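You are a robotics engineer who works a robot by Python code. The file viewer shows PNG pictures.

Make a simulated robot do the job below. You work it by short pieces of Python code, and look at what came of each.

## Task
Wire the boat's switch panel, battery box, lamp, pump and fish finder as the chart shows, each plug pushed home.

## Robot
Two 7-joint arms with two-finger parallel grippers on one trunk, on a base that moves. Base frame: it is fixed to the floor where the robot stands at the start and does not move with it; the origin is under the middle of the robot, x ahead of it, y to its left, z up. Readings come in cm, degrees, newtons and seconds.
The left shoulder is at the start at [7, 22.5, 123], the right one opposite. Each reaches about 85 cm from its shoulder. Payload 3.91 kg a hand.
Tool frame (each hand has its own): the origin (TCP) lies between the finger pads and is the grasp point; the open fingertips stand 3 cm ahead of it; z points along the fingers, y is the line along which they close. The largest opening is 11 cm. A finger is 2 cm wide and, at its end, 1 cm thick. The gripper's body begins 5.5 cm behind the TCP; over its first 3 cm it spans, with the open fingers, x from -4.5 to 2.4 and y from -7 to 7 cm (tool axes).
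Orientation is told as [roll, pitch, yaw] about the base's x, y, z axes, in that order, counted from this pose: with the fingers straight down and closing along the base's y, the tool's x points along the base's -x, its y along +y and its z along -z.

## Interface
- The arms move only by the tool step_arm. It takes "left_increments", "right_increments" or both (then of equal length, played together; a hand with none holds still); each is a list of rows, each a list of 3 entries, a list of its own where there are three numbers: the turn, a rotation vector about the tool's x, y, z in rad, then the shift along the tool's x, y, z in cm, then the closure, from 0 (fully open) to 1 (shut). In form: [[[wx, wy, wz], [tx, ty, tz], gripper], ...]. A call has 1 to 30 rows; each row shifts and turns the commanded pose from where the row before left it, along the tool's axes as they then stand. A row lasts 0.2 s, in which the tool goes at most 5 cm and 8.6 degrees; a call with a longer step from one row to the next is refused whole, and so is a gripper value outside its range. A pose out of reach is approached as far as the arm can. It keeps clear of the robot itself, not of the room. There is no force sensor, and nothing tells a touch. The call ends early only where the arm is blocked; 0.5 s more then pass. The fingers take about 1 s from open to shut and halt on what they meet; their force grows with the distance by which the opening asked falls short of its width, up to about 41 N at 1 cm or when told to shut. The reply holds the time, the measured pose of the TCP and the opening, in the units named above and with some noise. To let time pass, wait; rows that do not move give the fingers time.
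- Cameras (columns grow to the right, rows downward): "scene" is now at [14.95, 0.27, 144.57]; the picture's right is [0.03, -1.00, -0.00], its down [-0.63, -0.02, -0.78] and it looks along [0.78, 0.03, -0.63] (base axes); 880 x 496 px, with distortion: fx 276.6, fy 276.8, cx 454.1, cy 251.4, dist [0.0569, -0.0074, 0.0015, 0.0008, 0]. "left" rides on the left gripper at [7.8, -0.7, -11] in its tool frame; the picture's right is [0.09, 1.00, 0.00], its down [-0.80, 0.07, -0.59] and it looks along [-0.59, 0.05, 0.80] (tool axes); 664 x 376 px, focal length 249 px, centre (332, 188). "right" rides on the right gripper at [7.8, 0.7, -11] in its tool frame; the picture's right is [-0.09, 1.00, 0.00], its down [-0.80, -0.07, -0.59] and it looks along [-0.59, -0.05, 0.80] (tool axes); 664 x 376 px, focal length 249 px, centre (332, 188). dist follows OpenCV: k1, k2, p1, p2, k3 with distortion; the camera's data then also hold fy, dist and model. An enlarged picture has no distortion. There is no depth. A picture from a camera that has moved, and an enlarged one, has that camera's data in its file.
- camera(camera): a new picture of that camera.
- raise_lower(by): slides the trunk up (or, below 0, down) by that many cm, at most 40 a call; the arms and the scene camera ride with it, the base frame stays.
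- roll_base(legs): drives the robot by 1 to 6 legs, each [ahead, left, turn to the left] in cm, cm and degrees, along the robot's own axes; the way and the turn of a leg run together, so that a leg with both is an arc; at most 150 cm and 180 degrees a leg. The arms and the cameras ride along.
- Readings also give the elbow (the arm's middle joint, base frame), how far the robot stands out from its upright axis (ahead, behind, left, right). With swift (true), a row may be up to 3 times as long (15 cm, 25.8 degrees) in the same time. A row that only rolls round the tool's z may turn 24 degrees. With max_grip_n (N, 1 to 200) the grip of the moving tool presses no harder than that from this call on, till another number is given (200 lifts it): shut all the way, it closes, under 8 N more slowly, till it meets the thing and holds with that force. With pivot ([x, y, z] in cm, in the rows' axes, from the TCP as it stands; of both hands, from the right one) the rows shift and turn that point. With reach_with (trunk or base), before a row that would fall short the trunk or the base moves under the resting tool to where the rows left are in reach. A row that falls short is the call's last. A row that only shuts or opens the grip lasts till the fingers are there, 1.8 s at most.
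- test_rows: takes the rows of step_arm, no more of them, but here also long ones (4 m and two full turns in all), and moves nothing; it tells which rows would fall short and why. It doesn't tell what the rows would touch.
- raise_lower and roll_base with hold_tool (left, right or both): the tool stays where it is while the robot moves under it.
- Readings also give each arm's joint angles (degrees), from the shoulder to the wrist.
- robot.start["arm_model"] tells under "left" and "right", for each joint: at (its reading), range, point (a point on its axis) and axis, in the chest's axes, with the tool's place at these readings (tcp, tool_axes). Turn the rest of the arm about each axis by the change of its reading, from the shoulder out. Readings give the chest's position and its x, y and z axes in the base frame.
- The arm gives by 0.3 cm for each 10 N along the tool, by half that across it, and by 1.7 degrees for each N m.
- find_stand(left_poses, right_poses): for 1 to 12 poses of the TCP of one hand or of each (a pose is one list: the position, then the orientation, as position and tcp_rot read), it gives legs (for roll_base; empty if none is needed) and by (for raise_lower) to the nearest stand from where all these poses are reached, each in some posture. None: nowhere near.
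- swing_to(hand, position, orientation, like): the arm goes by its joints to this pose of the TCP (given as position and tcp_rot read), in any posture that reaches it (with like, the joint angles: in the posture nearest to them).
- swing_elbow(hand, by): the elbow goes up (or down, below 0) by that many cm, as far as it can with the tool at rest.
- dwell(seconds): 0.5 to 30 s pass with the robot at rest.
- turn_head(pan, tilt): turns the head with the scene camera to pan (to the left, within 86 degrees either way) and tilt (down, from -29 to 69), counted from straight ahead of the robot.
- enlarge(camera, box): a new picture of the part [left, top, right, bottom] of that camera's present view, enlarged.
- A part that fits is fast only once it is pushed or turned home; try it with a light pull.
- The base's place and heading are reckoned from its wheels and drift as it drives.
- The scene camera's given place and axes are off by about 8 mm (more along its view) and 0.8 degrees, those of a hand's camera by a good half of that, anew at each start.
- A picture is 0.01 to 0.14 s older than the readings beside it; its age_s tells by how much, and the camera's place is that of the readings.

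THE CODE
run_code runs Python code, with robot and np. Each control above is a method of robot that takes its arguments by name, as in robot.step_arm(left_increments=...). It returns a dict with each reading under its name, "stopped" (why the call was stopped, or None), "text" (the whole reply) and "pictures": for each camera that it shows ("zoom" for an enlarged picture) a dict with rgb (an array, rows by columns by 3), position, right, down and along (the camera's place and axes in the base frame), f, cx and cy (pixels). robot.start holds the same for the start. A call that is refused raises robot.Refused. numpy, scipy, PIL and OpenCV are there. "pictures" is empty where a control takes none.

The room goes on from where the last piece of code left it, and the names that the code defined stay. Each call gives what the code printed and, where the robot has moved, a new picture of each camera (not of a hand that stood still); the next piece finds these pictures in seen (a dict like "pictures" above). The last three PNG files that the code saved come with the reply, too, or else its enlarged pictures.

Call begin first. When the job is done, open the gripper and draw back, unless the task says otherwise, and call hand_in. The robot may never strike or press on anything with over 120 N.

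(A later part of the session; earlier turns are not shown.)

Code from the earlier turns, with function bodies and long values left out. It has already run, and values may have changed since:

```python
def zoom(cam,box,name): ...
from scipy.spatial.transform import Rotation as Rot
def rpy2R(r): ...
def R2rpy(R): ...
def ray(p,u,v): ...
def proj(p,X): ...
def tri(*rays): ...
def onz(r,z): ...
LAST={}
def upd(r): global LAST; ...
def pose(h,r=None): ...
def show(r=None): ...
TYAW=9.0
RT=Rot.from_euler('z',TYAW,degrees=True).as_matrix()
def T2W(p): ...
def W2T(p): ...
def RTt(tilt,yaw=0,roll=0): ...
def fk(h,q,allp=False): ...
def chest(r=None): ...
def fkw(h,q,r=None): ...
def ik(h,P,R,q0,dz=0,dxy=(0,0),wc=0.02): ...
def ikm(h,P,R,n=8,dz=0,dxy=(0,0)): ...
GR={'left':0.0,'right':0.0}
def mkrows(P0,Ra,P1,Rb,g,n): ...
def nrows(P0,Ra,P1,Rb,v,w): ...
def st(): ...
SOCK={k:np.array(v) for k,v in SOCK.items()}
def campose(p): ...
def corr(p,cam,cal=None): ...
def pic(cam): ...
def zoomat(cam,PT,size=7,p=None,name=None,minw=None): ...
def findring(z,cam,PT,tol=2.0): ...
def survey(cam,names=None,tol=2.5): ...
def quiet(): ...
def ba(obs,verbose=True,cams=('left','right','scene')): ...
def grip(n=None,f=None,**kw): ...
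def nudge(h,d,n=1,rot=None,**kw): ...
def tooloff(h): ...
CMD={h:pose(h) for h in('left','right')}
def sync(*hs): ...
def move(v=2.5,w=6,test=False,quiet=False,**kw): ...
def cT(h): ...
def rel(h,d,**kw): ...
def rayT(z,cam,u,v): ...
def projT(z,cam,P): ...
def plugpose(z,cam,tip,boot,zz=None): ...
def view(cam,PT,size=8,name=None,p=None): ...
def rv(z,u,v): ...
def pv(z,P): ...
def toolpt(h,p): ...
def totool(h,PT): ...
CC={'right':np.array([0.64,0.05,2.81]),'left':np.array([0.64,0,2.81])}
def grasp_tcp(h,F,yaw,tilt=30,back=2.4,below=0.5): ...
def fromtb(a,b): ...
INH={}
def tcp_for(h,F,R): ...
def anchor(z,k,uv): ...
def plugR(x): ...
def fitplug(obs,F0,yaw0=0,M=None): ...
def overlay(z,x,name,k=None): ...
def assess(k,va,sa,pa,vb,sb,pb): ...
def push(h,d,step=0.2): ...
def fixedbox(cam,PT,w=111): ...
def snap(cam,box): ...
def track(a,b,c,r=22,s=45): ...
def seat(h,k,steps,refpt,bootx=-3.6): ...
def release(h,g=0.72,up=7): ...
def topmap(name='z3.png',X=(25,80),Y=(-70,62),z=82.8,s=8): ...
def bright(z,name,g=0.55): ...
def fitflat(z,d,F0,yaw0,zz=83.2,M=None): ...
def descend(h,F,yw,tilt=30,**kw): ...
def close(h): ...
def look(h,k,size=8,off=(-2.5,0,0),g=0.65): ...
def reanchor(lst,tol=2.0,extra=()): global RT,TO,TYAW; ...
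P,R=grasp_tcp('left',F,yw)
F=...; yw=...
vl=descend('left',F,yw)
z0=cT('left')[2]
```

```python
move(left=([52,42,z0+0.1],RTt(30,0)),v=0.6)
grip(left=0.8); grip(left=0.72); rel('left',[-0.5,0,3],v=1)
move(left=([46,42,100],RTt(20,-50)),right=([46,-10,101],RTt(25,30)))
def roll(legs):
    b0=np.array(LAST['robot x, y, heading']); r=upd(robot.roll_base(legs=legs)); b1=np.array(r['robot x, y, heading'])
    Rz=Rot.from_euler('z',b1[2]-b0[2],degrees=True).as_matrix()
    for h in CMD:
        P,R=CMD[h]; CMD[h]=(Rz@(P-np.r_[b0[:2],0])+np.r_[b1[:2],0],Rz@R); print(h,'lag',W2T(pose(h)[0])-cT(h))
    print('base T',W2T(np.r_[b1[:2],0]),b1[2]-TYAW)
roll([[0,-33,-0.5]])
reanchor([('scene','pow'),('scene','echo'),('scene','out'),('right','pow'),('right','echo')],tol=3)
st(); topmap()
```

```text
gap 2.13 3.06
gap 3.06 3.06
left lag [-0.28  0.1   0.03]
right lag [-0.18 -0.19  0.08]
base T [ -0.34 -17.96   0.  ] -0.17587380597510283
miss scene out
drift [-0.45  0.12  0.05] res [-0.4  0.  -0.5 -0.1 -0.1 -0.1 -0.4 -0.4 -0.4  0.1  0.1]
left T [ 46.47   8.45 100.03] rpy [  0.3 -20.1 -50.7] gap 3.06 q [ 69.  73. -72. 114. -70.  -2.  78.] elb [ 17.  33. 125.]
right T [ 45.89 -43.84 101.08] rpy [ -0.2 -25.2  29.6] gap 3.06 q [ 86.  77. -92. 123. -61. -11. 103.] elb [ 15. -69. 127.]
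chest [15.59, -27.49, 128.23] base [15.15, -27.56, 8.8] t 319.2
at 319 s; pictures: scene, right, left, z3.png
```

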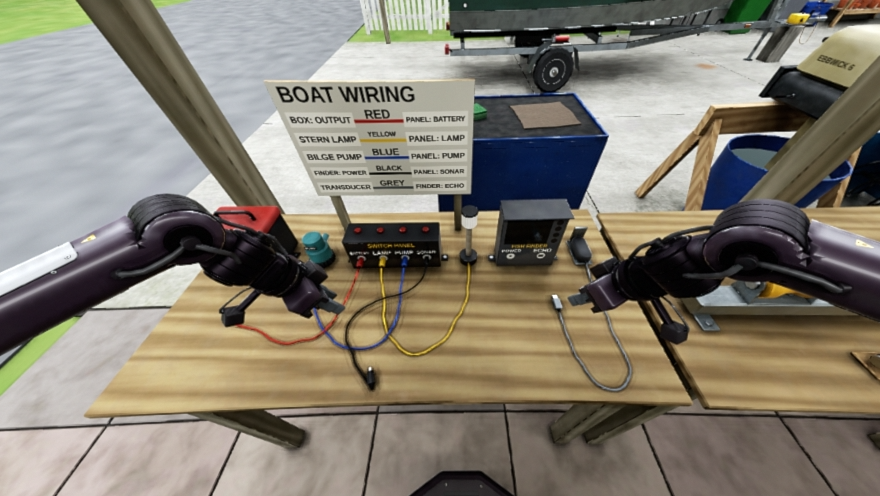

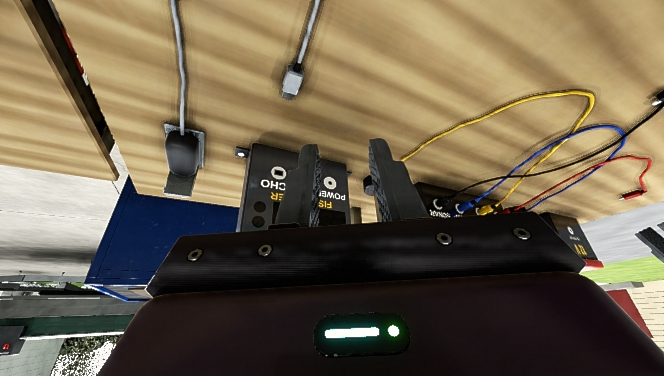

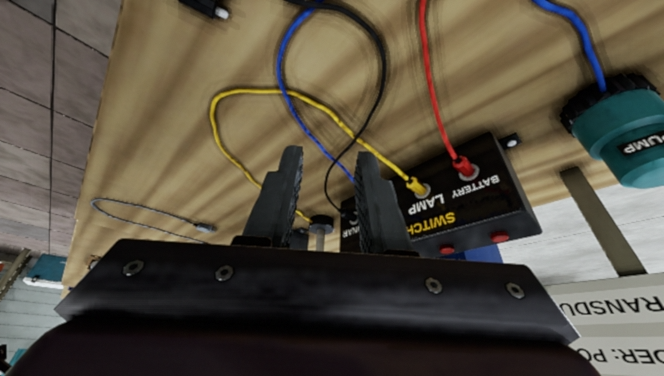

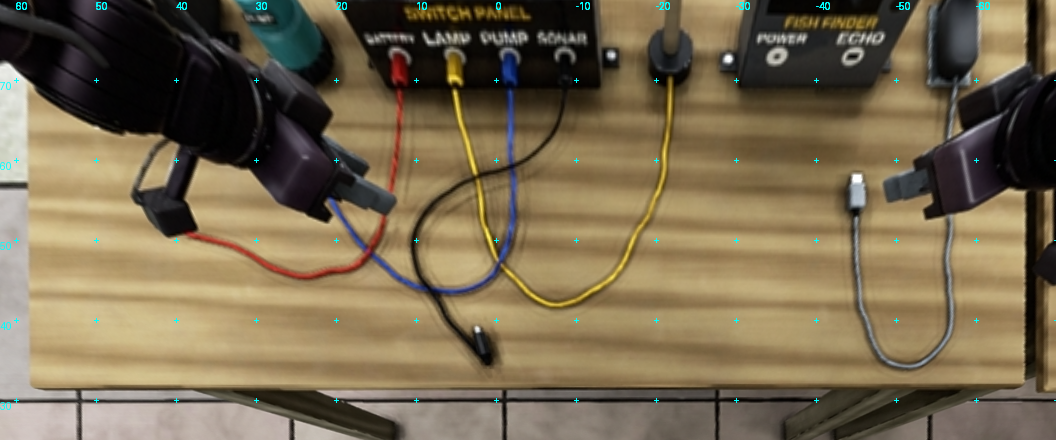

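```python
GR['left']=0.8; GR['right']=0
move(left=([42,4,94],RTt(5,-110)),right=([40,-24,95],RTt(32,88)),test=True)
move(left=([42,4,94],RTt(5,-110)),right=([40,-24,95],RTt(32,88)))
move(left=([39.3,2.5,89.5],RTt(0,-165))); st()
vl=view('left',[37.8,2.3,83.3],9); bright(vl,'z1.png',0.7); vr=view('right',[38,2.3,84.5],10); bright(vr,'z2.png',0.7); vs=view('scene',[37.8,2.3,83.3],8); bright(vs,'z3.png',0.7)
```

```text
every row is in reach
OFF left [-0.36  0.05  0.1 ] 0.2197729911794614
OFF right [-0.48 -0.28  0.31] 0.5878366325445956
OFF left [-0.28  0.28 -0.04] 0.3007956795914318
left T [39.02  2.78 89.46] rpy [  -0.2    0.  -165.2] gap 2.15 q [  86.   53. -109.  115.  -71.  -12.  -13.] elb [ 27.  27. 125.]
right T [ 39.56 -24.3   95.29] rpy [ -0.4 -31.7  88.4] gap 10.99 q [ 79.  52. -96. 119. -51.  -0.  63.] elb [ 26. -63. 123.]
chest [15.5, -27.3, 127.45] base [15.15, -27.56, 8.8] t 324.4
at 324 s; pictures: scene, right, left, z1.png, z2.png, z3.png
```

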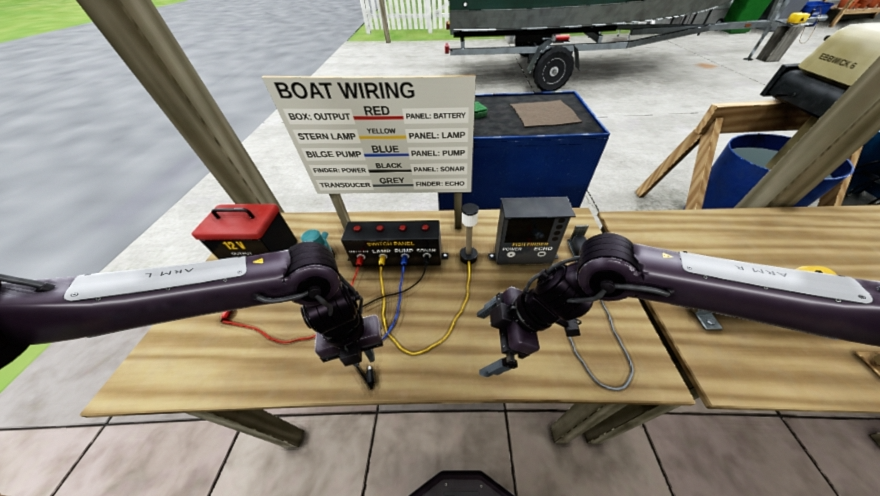

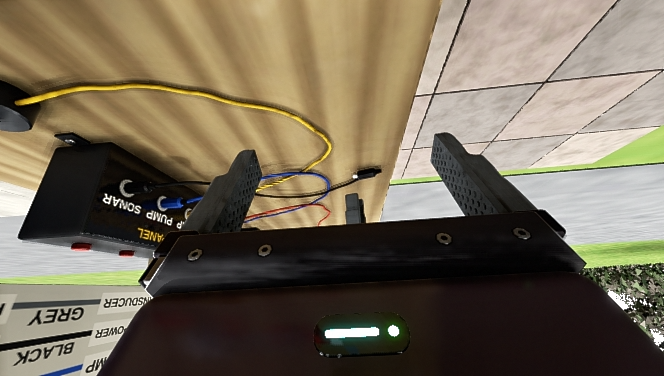

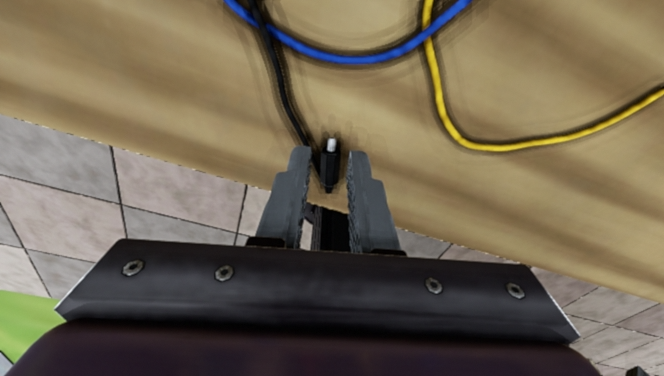

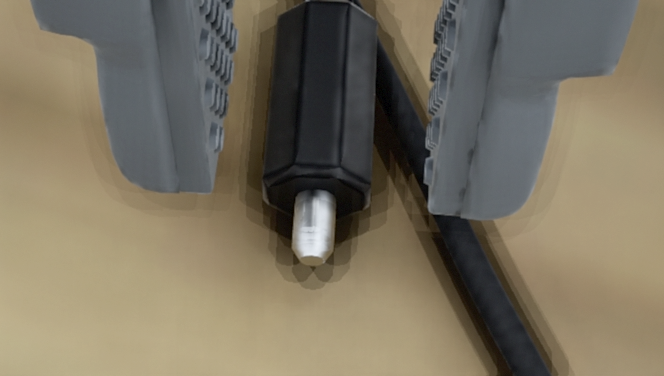

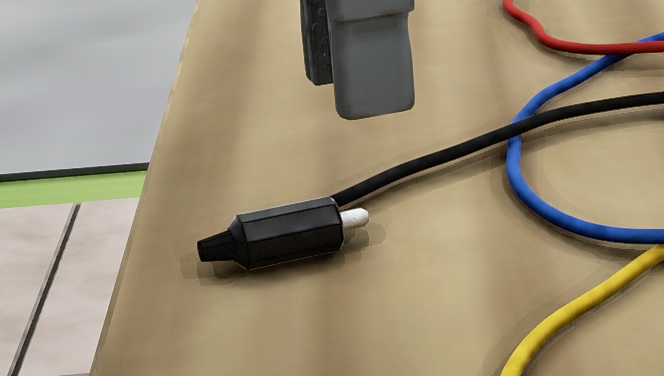

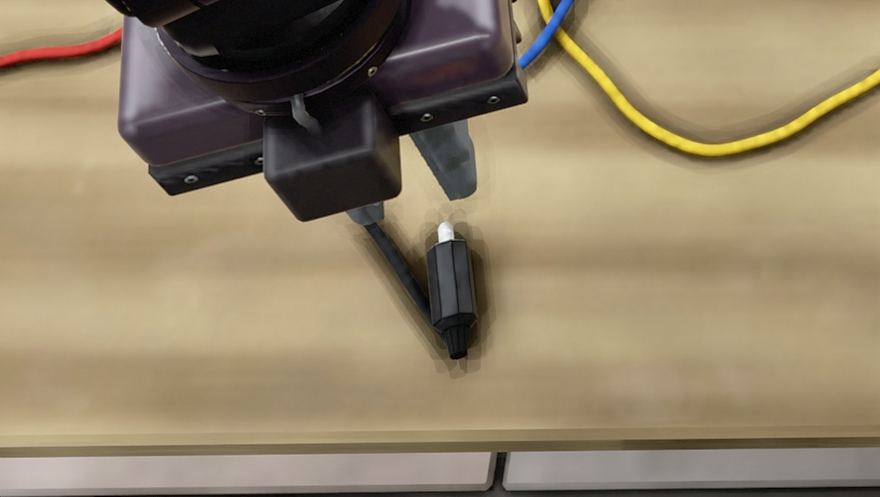

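```python
a,e=tri(rv(vl,312,260),rv(vr,369,216)); print(a,e)
b=onz(rv(vr,197,251),a[2]); print(b, onz(rv(vs,446,222),a[2]),onz(rv(vs,458,357),a[2]))
ax=(a-b)/np.linalg.norm(a-b); F=a-0.95*ax; yw=np.degrees(np.arctan2(ax[1],ax[0])); print(F,yw)
# cable: intersect left rays with the plane spanned by the side-view line
o,d1=rv(vr,338,200); _,d2=rv(vr,410,168); n=np.cross(d1,d2)
for uv in((392,85),(420,150),(458,235),(490,305)):
    o2,d=rv(vl,*uv); X=o2+d*((o-o2)@n)/(d@n); print(X,'along',round((X-F)@ax,2),'side',round(np.cross(ax,X-F)[2],2))
X,e=tri(rv(vl,150,190),rv(vr,412,110)); print('finger',X,e,totool('left',X))
```

```text
[39.02  2.46 83.35] [0.06 0.06]
[34.29  1.   83.35] [39.    2.31 83.35] [34.22  0.92 83.35]
[38.12  2.18 83.35] 17.20967209231039
[35.78  2.53 82.94] along -2.13 side 1.03
[36.69  3.25 82.98] along -1.04 side 1.44
[37.79  4.14 83.03] along 0.26 side 1.97
[38.61  4.82 83.06] along 1.25 side 2.37
finger [40.44  1.16 86.97] [0.04 0.04] [0.75 1.59 2.53]
at 324 s; pictures: none, as the robot has not moved
```

```python
lag=W2T(pose('left')[0])-cT('left'); print(lag)
P=F+ax*1.4; P[2]=cT('left')[2]-3.97
P[:2]-=np.array([-.2,.12])
GR['left']=0.885
move(left=(P+[0,0,1.3],RTt(0,yw-180)),v=0.8); st()
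vl=view('left',F,7); bright(vl,'z1.png',0.7); vr=view('right',F+[0,0,.5],7); bright(vr,'z2.png',0.7)
```

```text
[-0.28  0.28 -0.04]
left T [39.56  2.58 86.9 ] rpy [   0.1    0.3 -162.6] gap 1.26 q [  83.   51. -110.  112.  -68.  -14.  -14.] elb [ 27.  26. 124.]
right T [ 39.57 -24.3   95.29] rpy [ -0.4 -31.7  88.4] gap 10.99 q [ 79.  52. -96. 119. -51.  -0.  63.] elb [ 26. -63. 123.]
chest [15.52, -27.3, 127.45] base [15.15, -27.56, 8.8] t 325.7
at 326 s; pictures: scene, left, z1.png, z2.png
```

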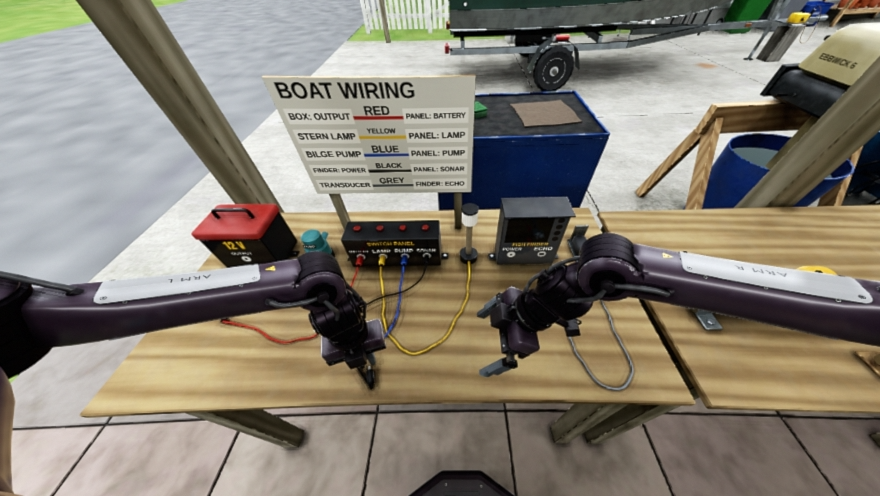

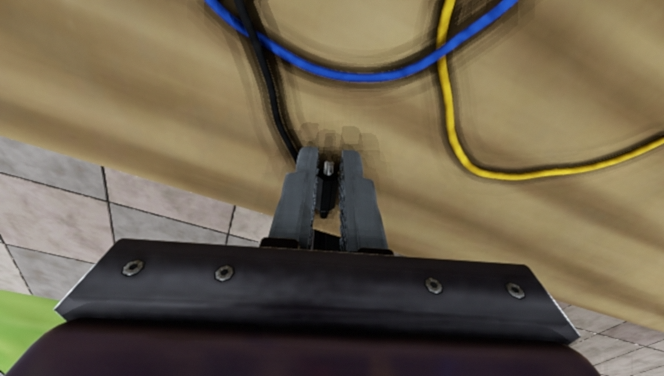

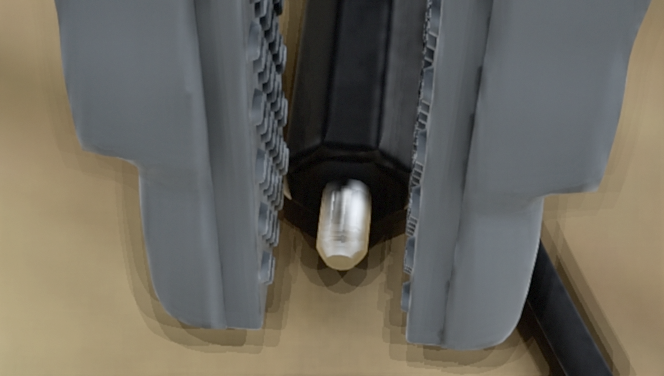

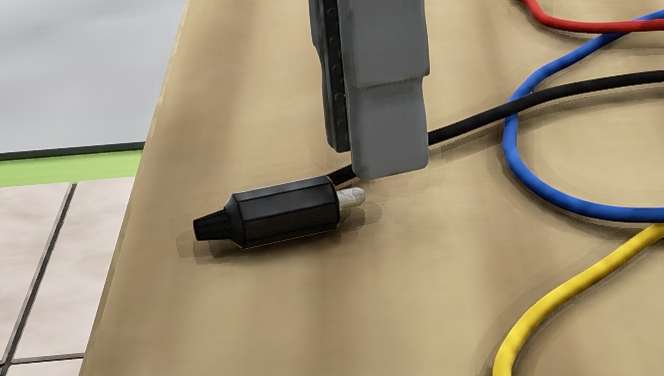

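```python
rel('left',ax*0.05+[0,0,-1.3],v=0.4); print(W2T(pose('left')[0])-cT('left'))
vr=view('right',F+[0,0,.5],7); bright(vr,'z3.png',0.7)
grip(left=1.0,f=25); z0=cT('left')[2]
rel('left',[0,0,1.5],v=0.5); st()
vl=view('left',F+[0,0,1.5],7); bright(vl,'z1.png',0.7); vr=view('right',F+[0,0,1.5],9); bright(vr,'z2.png',0.7)
```

```text
[-0.23  0.24 -0.09]
gap 0.44 10.99
OFF left [-0.3   0.24 -0.05] 0.03434539316279776
left T [39.41  2.73 86.98] rpy [   0.     0.  -162.8] gap 0.44 q [  83.   51. -110.  111.  -67.  -13.  -14.] elb [ 28.  26. 125.]
right T [ 39.55 -24.3   95.28] rpy [ -0.4 -31.7  88.4] gap 10.99 q [ 78.  52. -97. 119. -50.  -0.  63.] elb [ 26. -63. 124.]
chest [15.59, -27.32, 127.78] base [15.15, -27.56, 8.8] t 328.9
at 329 s; pictures: scene, left, z3.png, z1.png, z2.png
```

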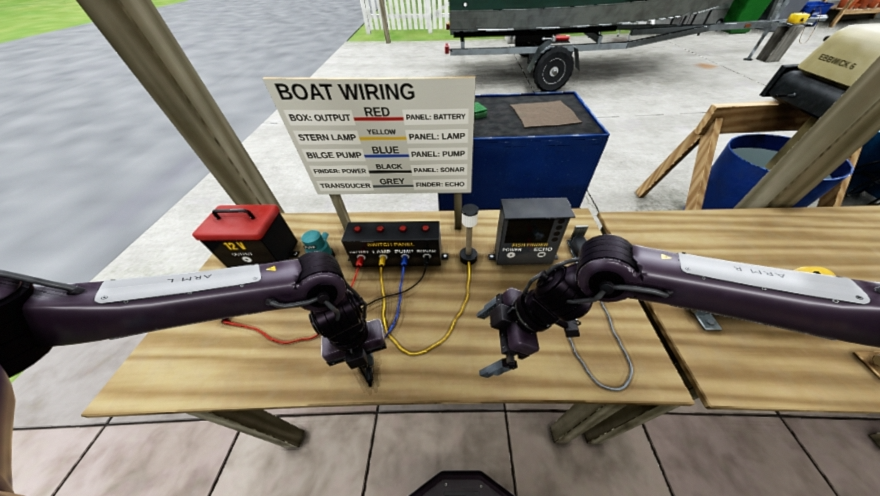

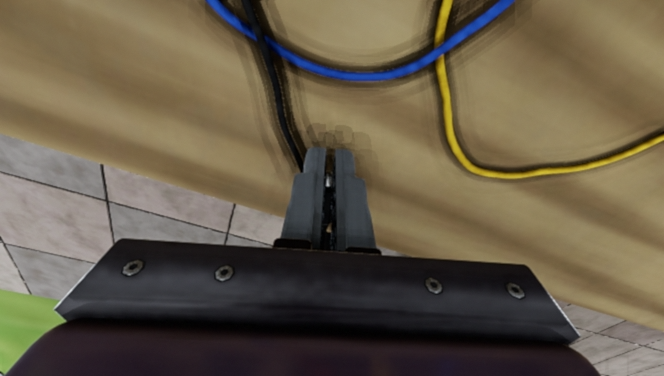

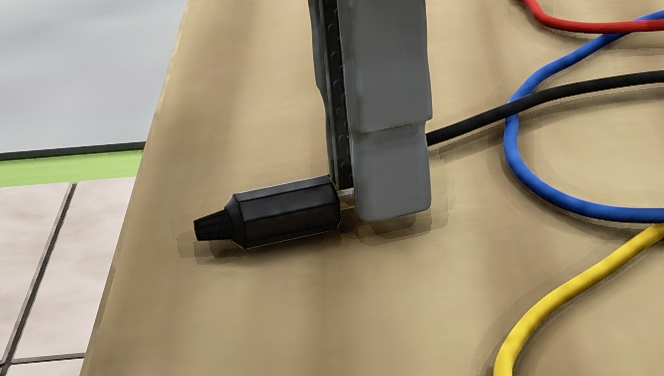

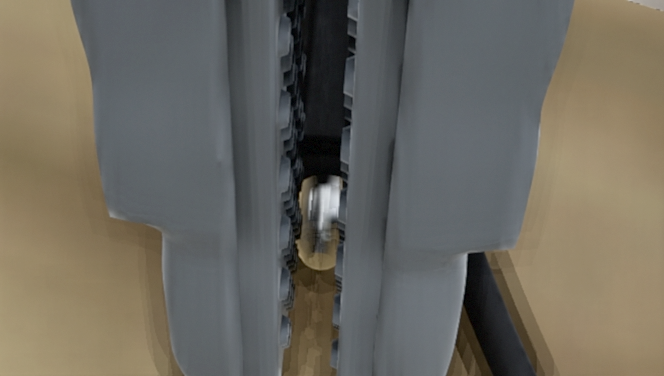

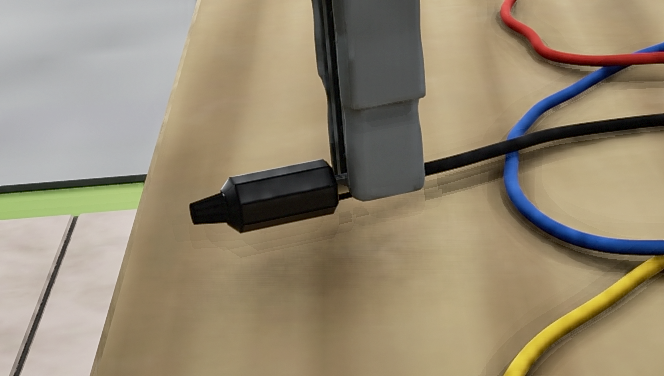

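```python
move(right=([48,-56,99],RTt(30,70)),v=3)
for P_,y_ in (([38,-5,z0+4],-250),([40,-18,z0+7],-245),([47,-27,z0+5],-215),([52,-30,z0+2],-185)):
    move(left=(P_,RTt(0,y_)),test=True); move(left=(P_,RTt(0,y_)),v=1.2,w=5,quiet=True)
st(); topmap()
vr=view('right',[48,-30,85],22); bright(vr,'z2.png',0.7)
```

```text
OFF right [-0.25 -0.27  0.32] 0.6786236840862089
every row is in reach
every row is in reach
every row is in reach
left hand would fall short: row 6 (row 6: the arm would meet the robot's body; short by 0.4 cm and 2.0 degrees; the last pose is in reach with the trunk moved by -5.0 cm; with reach_with the robot looks for a place from which the rows are in reach)
left T [ 51.37 -29.69  87.74] rpy [  0.1   0.  173.8] gap 0.44 q [  80.  -19. -109.   38.  -73.    6.  -36.] elb [ 34.  -8. 122.]
right T [ 47.72 -56.3   99.3 ] rpy [ -0.4 -30.   70.8] gap 10.99 q [ 88.  79. -96.  92. -64.  24.  35.] elb [ 14. -70. 128.]
chest [15.55, -27.65, 127.98] base [15.15, -27.56, 8.8] t 344.7
at 345 s; pictures: scene, right, left, z3.png, z2.png
```

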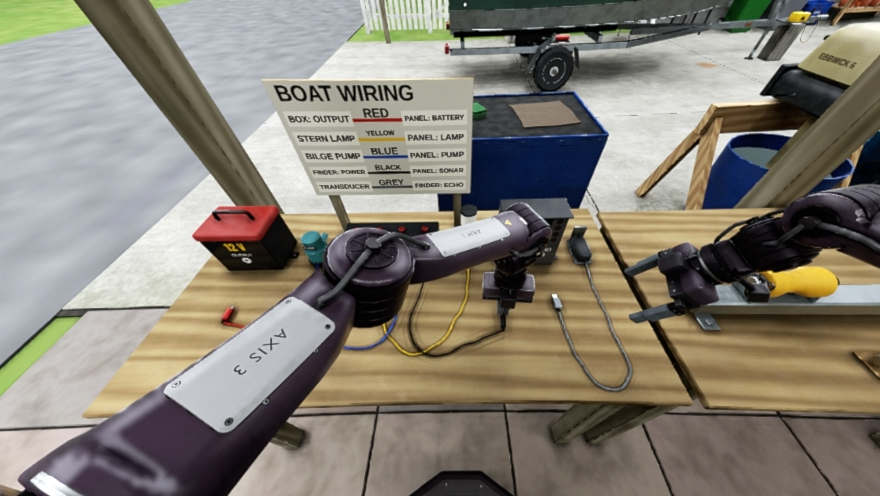

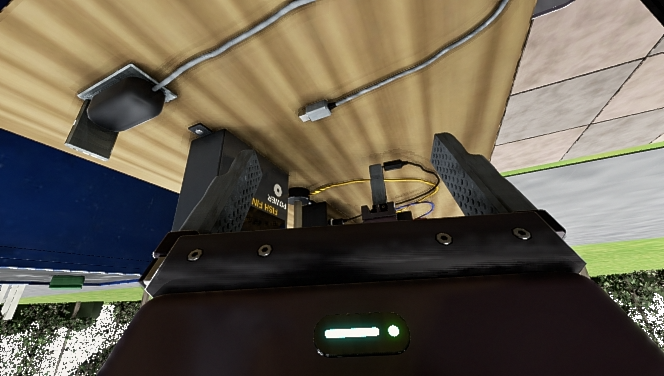

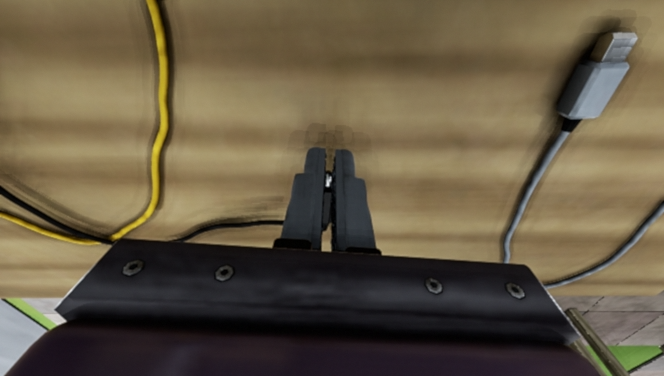

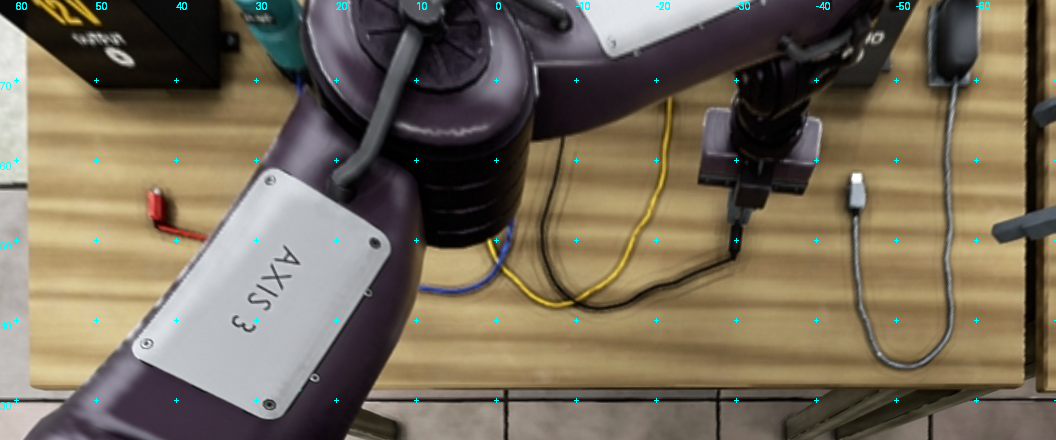

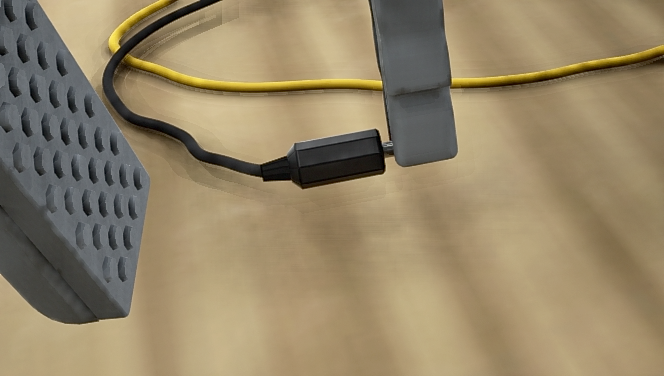

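```python
print(LAST['text'][-900:])
sync('left')
move(left=([49.5,-28,87.5],RTt(0,-182)),v=0.8); lag=W2T(pose('left')[0])-cT('left'); print(lag)
move(left=([49.5,-28,85.6-lag[2]*.7],None),v=0.5); print(W2T(pose('left')[0]))
vr=view('right',[47,-28,84],10); bright(vr,'z2.png',0.7)
grip(left=0.85,f=200); rel('left',[0.3,0,3],v=1)
move(left=([47,-16,96],RTt(10,-150)),v=2.5); GR['left']=0
move(left=([50,-8,94],RTt(33,-85)),v=2.5); st(); topmap()
```

```text
clock: 344.7
left_position: [67.61, -30.92, 87.74]
left_tcp_rot: [0.1, 0.0, -177.2]
left_finger_gap: 0.44
left_joint angles: [80.0, -19.4, -108.7, 37.7, -72.7, 6.1, -36.1]
left_elbow: [47.17, -11.77, 122.34]
left hand out of reach, approached as far as the arm can: row 7 (row 7: the arm would meet the robot's body; short by 0.4 cm and 2.0 degrees)
right_position: [68.18, -57.77, 99.3]
right_tcp_rot: [-0.4, -30.0, 79.8]
right_finger_gap: 10.99
right_joint angles: [87.7, 79.4, -96.1, 92.5, -64.3, 24.1, 35.4]
right_elbow: [36.81, -76.48, 127.59]
left joints allow a turn about the tool's z of: [60.0, -230.0]
trunk travel left (down, up): [-77.6, 16.4]
robot x, y, heading: [15.15, -27.56, 8.8]
stands out: [61.8, 26.5, 29.2, 57.8]
chest position: [15.55, -27.65, 127.98]
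chest axes: [[0.989, 0.1479, -0.0042], [-0.1479, 0.989, 0.0027], [0.0046, -0.002, 1.0]]
head pan, tilt: [0.0, 47.9]
[0.18 0.11 0.02]
[ 49.66 -27.99  85.5 ]
gap 1.62 10.99
OFF left [0.35 0.08 0.35] 0.41406358965564066
left T [50.06 -7.93 94.04] rpy [  0.2 -33.2 -85.2] gap 10.96 q [ 77.  49. -94.  97. -51.  10.  52.] elb [ 28.  26. 123.]
right T [ 47.82 -56.3   99.36] rpy [ -0.3 -30.   70.8] gap 10.99 q [ 86.  79. -94.  92. -64.  24.  35.] elb [ 14. -70. 128.]
chest [15.54, -27.39, 128.14] base [15.15, -27.56, 8.8] t 354.7
at 355 s; pictures: scene, left, z2.png, z3.png
```

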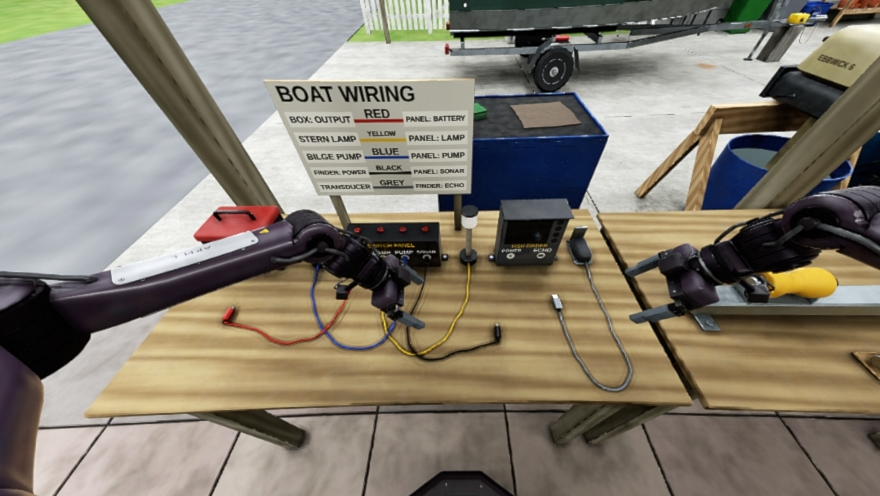

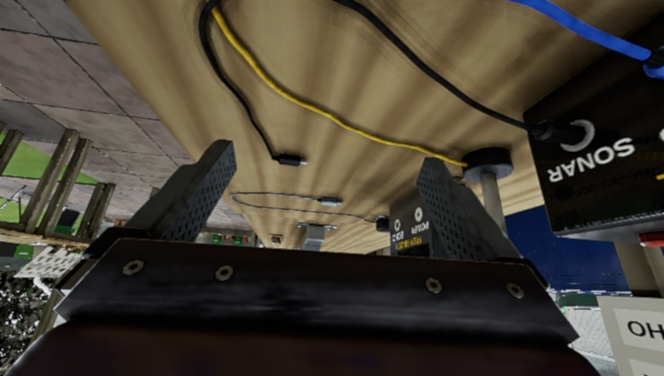

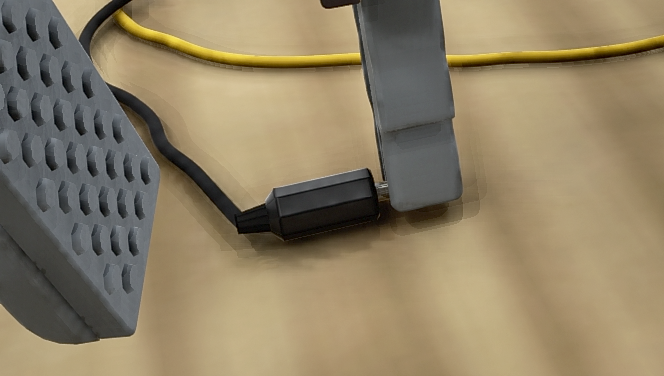

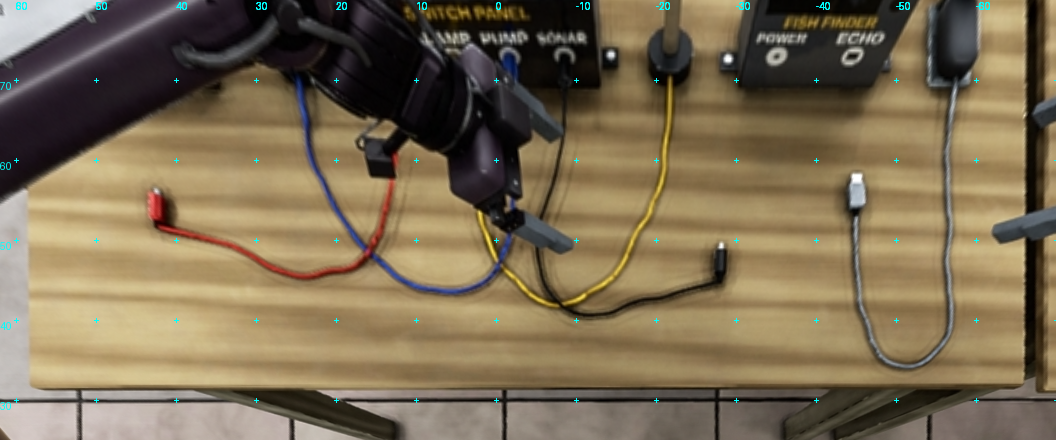

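```python
move(right=([47,-52,104],RTt(35,55)),v=3)
a=view('scene',[68,-38,95],40); bright(a,'z1.png',0.8)
b=view('right',[67,-38,95],45); bright(b,'z2.png',0.7)
```

```text
at 356 s; pictures: scene, right, z1.png, z2.png
```

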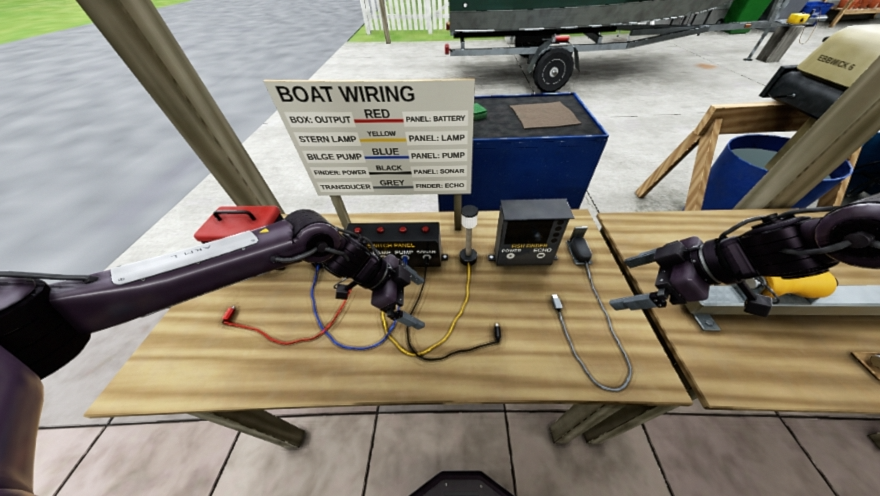

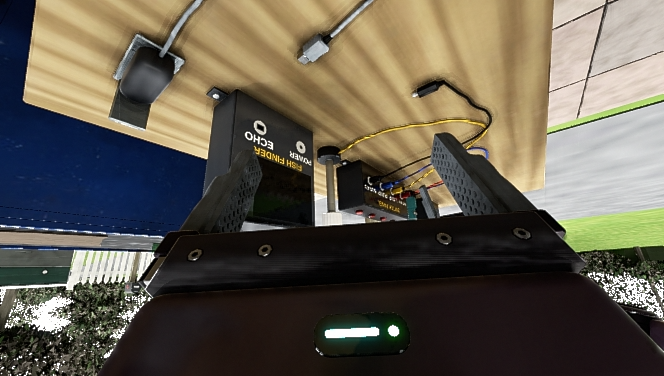

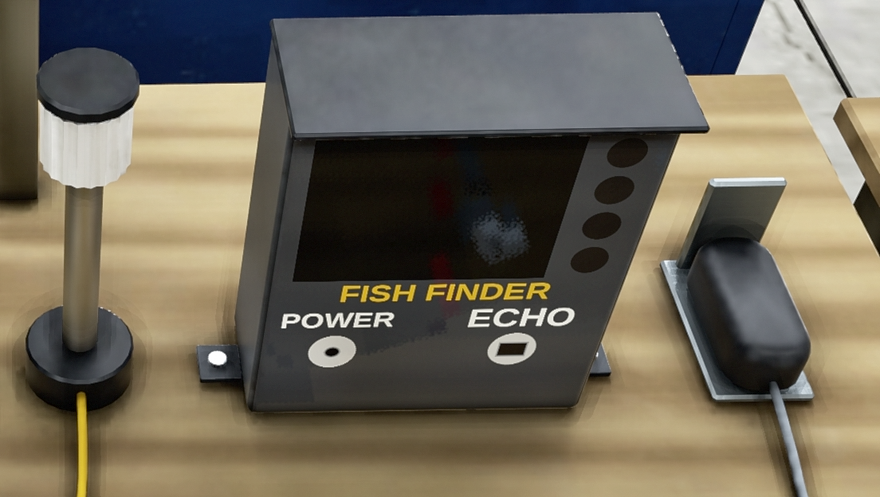

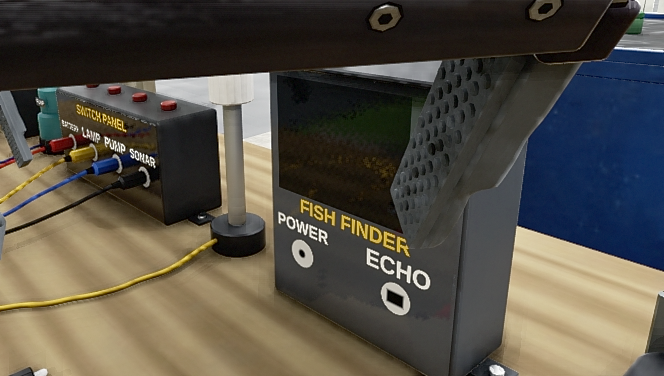

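```python
A1=onz(rv(a,252,411),82.5); A2=onz(rv(a,577,405),82.5); print(A1,A2)
def ony(r,y): o,d=r; return r[0]+d*(y-o[1])/d[1]
def onx(r,x_): o,d=r; return r[0]+d*(x_-o[0])/d[0]
print('hood R',ony(rv(a,708,129),A2[1]),'hood back R',ony(rv(a,658,13),A2[1]))
for X_ in(65,66,67): print(X_,onx(rv(a,294,136),X_),onx(rv(a,708,129),X_))
print('body top-left seen from right hand',onx(rv(b,272,72),68.85))
for tl in(30,35,38):
    P,R=grasp_tcp('right',SOCK['pow'],0,tl); Rl=RT.T@R
    print(tl,P,[P+Rl@np.array(p) for p in([-4.5,0,-5.5],[-4.5,0,-8.5],[-5.5,0,-11],[-4,0,-15])])
```

```text
[ 69.28 -30.41  82.5 ] [ 69.35 -47.1   82.5 ]
hood R [ 67.14 -47.1  102.88] hood back R [ 74.82 -47.1  103.07]
65 [ 65.   -29.47 104.71] [ 65.   -45.92 104.72]
66 [ 66.   -29.7  103.85] [ 66.   -46.47 103.86]
67 [ 67.   -29.93 102.98] [ 67.   -47.02 102.99]
body top-left seen from right hand [ 68.85 -30.31 101.8 ]
30 [ 65.57 -33.79  89.75] [array([ 66.71, -33.79,  96.76]), array([ 65.21, -33.79,  99.36]), array([ 64.83, -33.79, 102.03]), array([ 61.53, -33.79, 104.74])]
35 [ 65.33 -33.79  89.67] [array([ 65.86, -33.79,  96.75]), array([ 64.14, -33.79,  99.21]), array([ 63.53, -33.79, 101.83]), array([ 60.  , -33.79, 104.25])]
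38 [ 65.19 -33.79  89.61] [array([ 65.35, -33.79,  96.71]), array([ 63.51, -33.79,  99.07]), array([ 62.75, -33.79, 101.66]), array([ 59.11, -33.79, 103.89])]
at 356 s; pictures: none, as the robot has not moved
```

```python
F,yw=np.array([48.6,-28.1,83.2]),-2
P,R=grasp_tcp('right',F,yw,32); GR['right']=0.68
move(right=(P+[0,-4,9],RTt(32,5)),v=3)
move(right=(P,R),test=True); move(right=(P+[0,0,4.5],R)); st(); print(W2T(pose('right')[0])-cT('right'))
vr=view('right',F+[-1.4,0,0],9); bright(vr,'z1.png'); vl=view('left',F+[-1.4,0,1.5],11); bright(vl,'z2.png')
```

```text
every row is in reach
OFF right [-0.37 -0.29  0.19] 0.6861174847180839
left T [50.06 -7.69 94.08] rpy [  0.2 -33.3 -85.3] gap 10.96 q [ 77.  49. -94.  97. -51.  10.  52.] elb [ 28.  26. 123.]
right T [ 44.88 -28.33  90.11] rpy [ -0.1 -32.6  -1.6] gap 3.47 q [ 70.  37. -98. 114. -66. -54. 159.] elb [ 30. -57. 119.]
chest [15.59, -27.21, 128.07] base [15.15, -27.56, 8.8] t 359.8
[-0.37 -0.29  0.19]
at 360 s; pictures: scene, right, z1.png, z2.png
```

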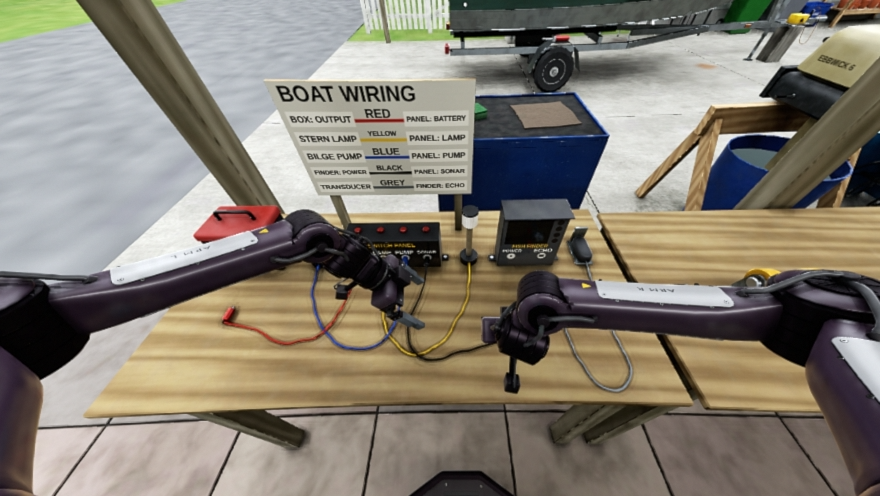

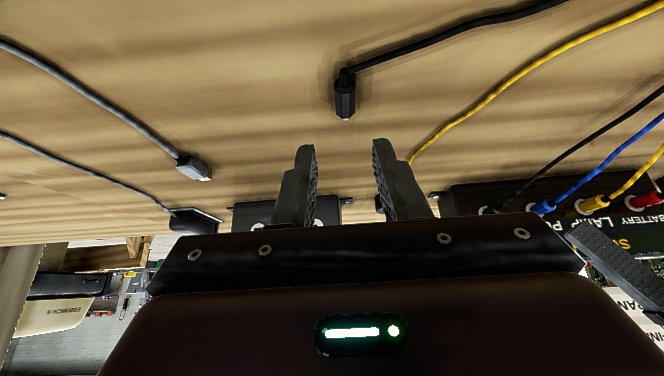

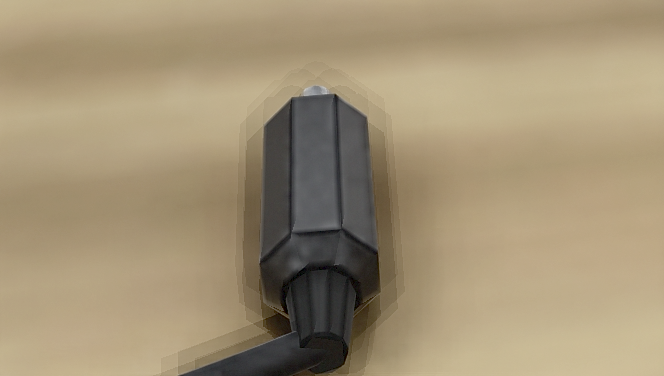

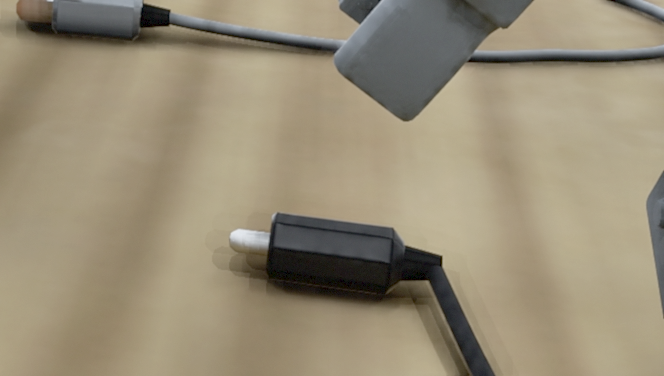

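```python
x=fitplug([(vr,dict(fl=(292,97),fr=(335,94),rl=(292,234),rr=(342,230),fl2=(264,124),fr2=(366,116),rl2=(261,261),rr2=(379,252))),(vl,dict(tip=(231,239),boot=(441,268)))],F); print(x)
o,d=rv(vl,408,121); X=o+d*(cT('right')[1]-0.25+2.4-o[1])/d[1]; print('finger',X,'expected',toolpt('right',CC['right']))
CMD['right']=(CMD['right'][0]+RT@np.array([-.3,-.27,.17]),CMD['right'][1]@Rot.from_rotvec(0.7*Rot.from_matrix(CMD['right'][1].T@pose('right')[1]).as_rotvec()).as_matrix())
F,yw=np.r_[x[:2],83.18],x[3]
vr=descend('right',F,yw,32); vl=view('left',F+[-1.4,0,.5],9); bright(vl,'z2.png')
```

```text
res [-0. -1.  0. -1.  0. -2.  1. -2. -1.  0.  2.  0. -2.  2.  1.  1.  0.  0. -0.  1.  0.]
[ 48.39 -28.    83.08  -1.84   0.37   0.44]
finger [ 45.85 -25.88  87.36] expected [ 46.2  -28.02  87.2 ]
lag [-0.07 -0.02  0.02]
lag [-0.03 -0.11 -0.18]
at 362 s; pictures: scene, right, z1.png, z2.png
```

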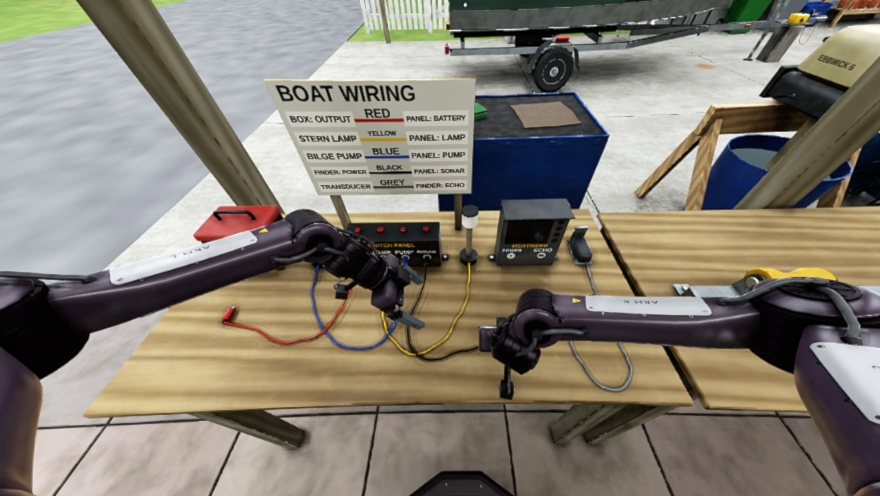

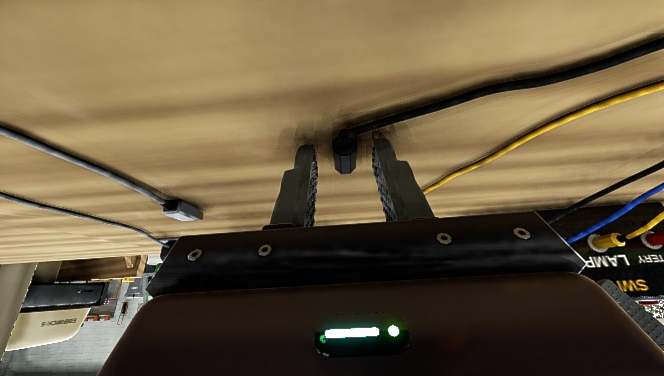

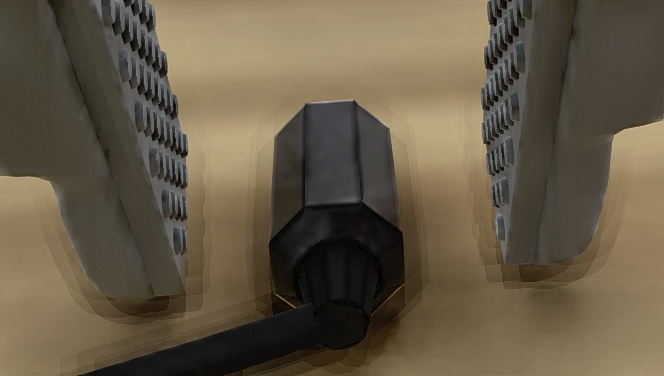

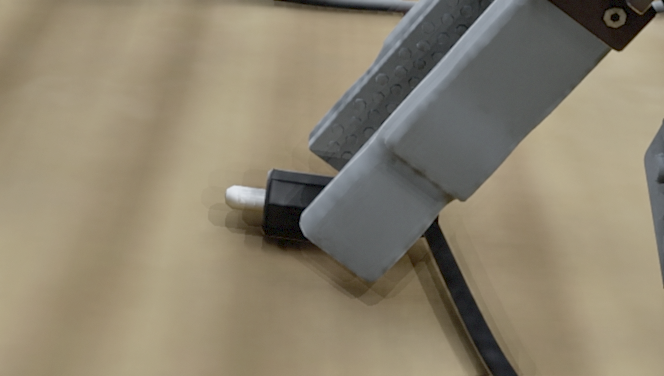

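```python
close('right')
INH['right']=CC['right']+(RT.T@RTt(32,0)).T@np.array([2.4,0,0.45])
rel('right',[0,0,1],v=0.6); rel('right',[2,-2,4],v=1.5)
k='pow'; R=RTt(32,0)
move(right=(tcp_for('right',SOCK[k]+[-8,0,0.5],R),R),v=1.5)
move(left=([58,-16,93],RTt(35,-75)),test=True); move(left=([58,-16,93],RTt(35,-75)))
move(right=(tcp_for('right',SOCK[k]-[2.8,0,0],R),R),v=1); st()
va,vb=look('right',k); print(pv(va,SOCK[k]),pv(vb,SOCK[k]))
```

```text
gap 10.96 1.99
gap 10.96 1.35
every row is in reach
left T [ 58.13 -16.04  93.04] rpy [ -0.  -35.1 -75.2] gap 10.96 q [ 76.  31. -91.  78. -49.   7.  61.] elb [ 33.  18. 121.]
right T [ 62.76 -33.71  89.66] rpy [ -0.3 -32.1   0.4] gap 1.35 q [ 75.  35. -96.  83. -48. -32. 126.] elb [ 31. -56. 121.]
chest [15.54, -27.2, 127.47] base [15.15, -27.56, 8.8] t 370.9
[322.87 104.32] [227.02 168.21]
at 371 s; pictures: scene, right, left, z1.png, z2.png
```

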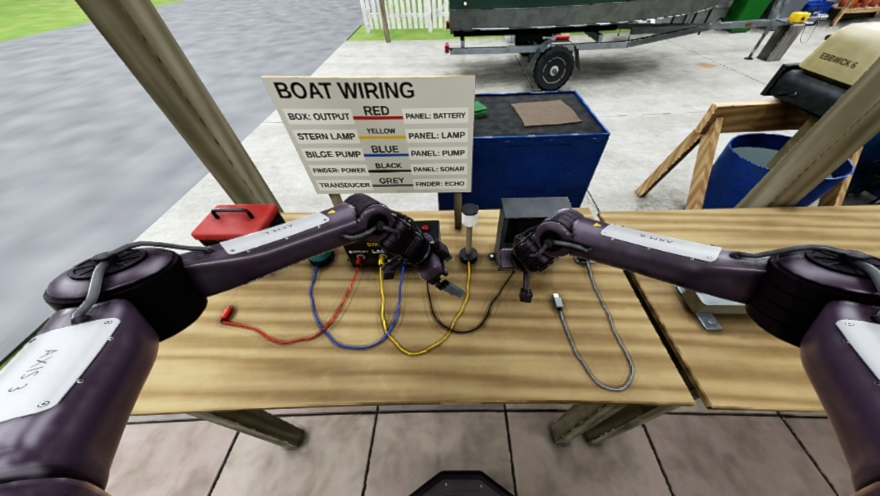

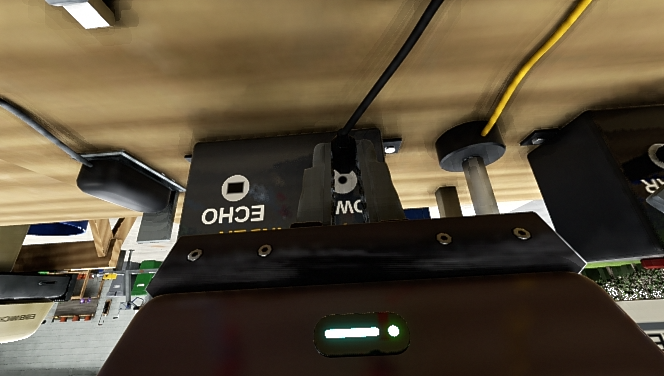

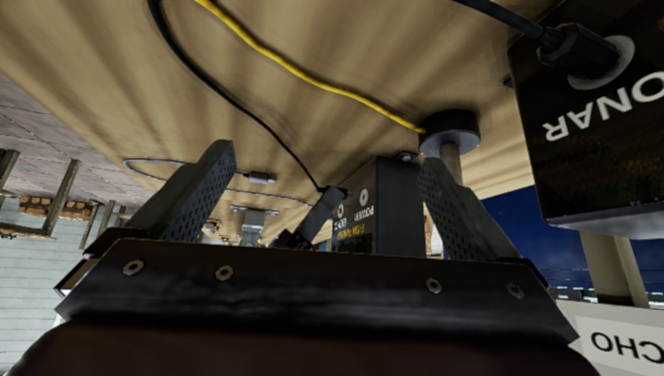

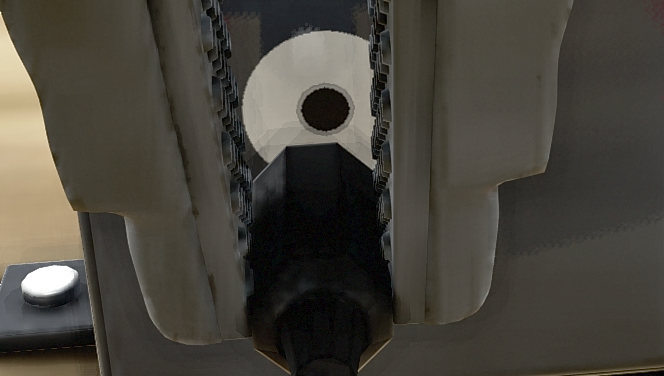

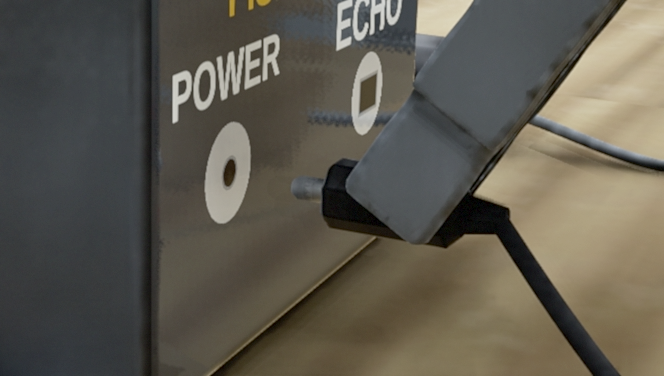

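```python
x,e=assess(k,va,(325,109),dict(fl=(286,146),fr=(336,143),rl=(290,259),rr=(350,255)),vb,(228,173),dict(tip=(292,187),boot=(508,221)))
assert abs(e[1])<.6 and abs(e[2])<.5
rel('right',[-e[0]-0.4,-e[1],-e[2]],v=0.5)
va,vb=look('right',k,off=(-1.5,0,0))
```

```text
res [-1.  0.  1. -1. -0. -0.  1. -1.  2.  1. -1.  2.  0.]
F-sock [-2.68  0.21 -0.04] tip-sock [-1.73  0.22 -0.03] yaw,pitch,roll [0.9 0.4 0.7]
at 372 s; pictures: scene, right, z1.png, z2.png
```

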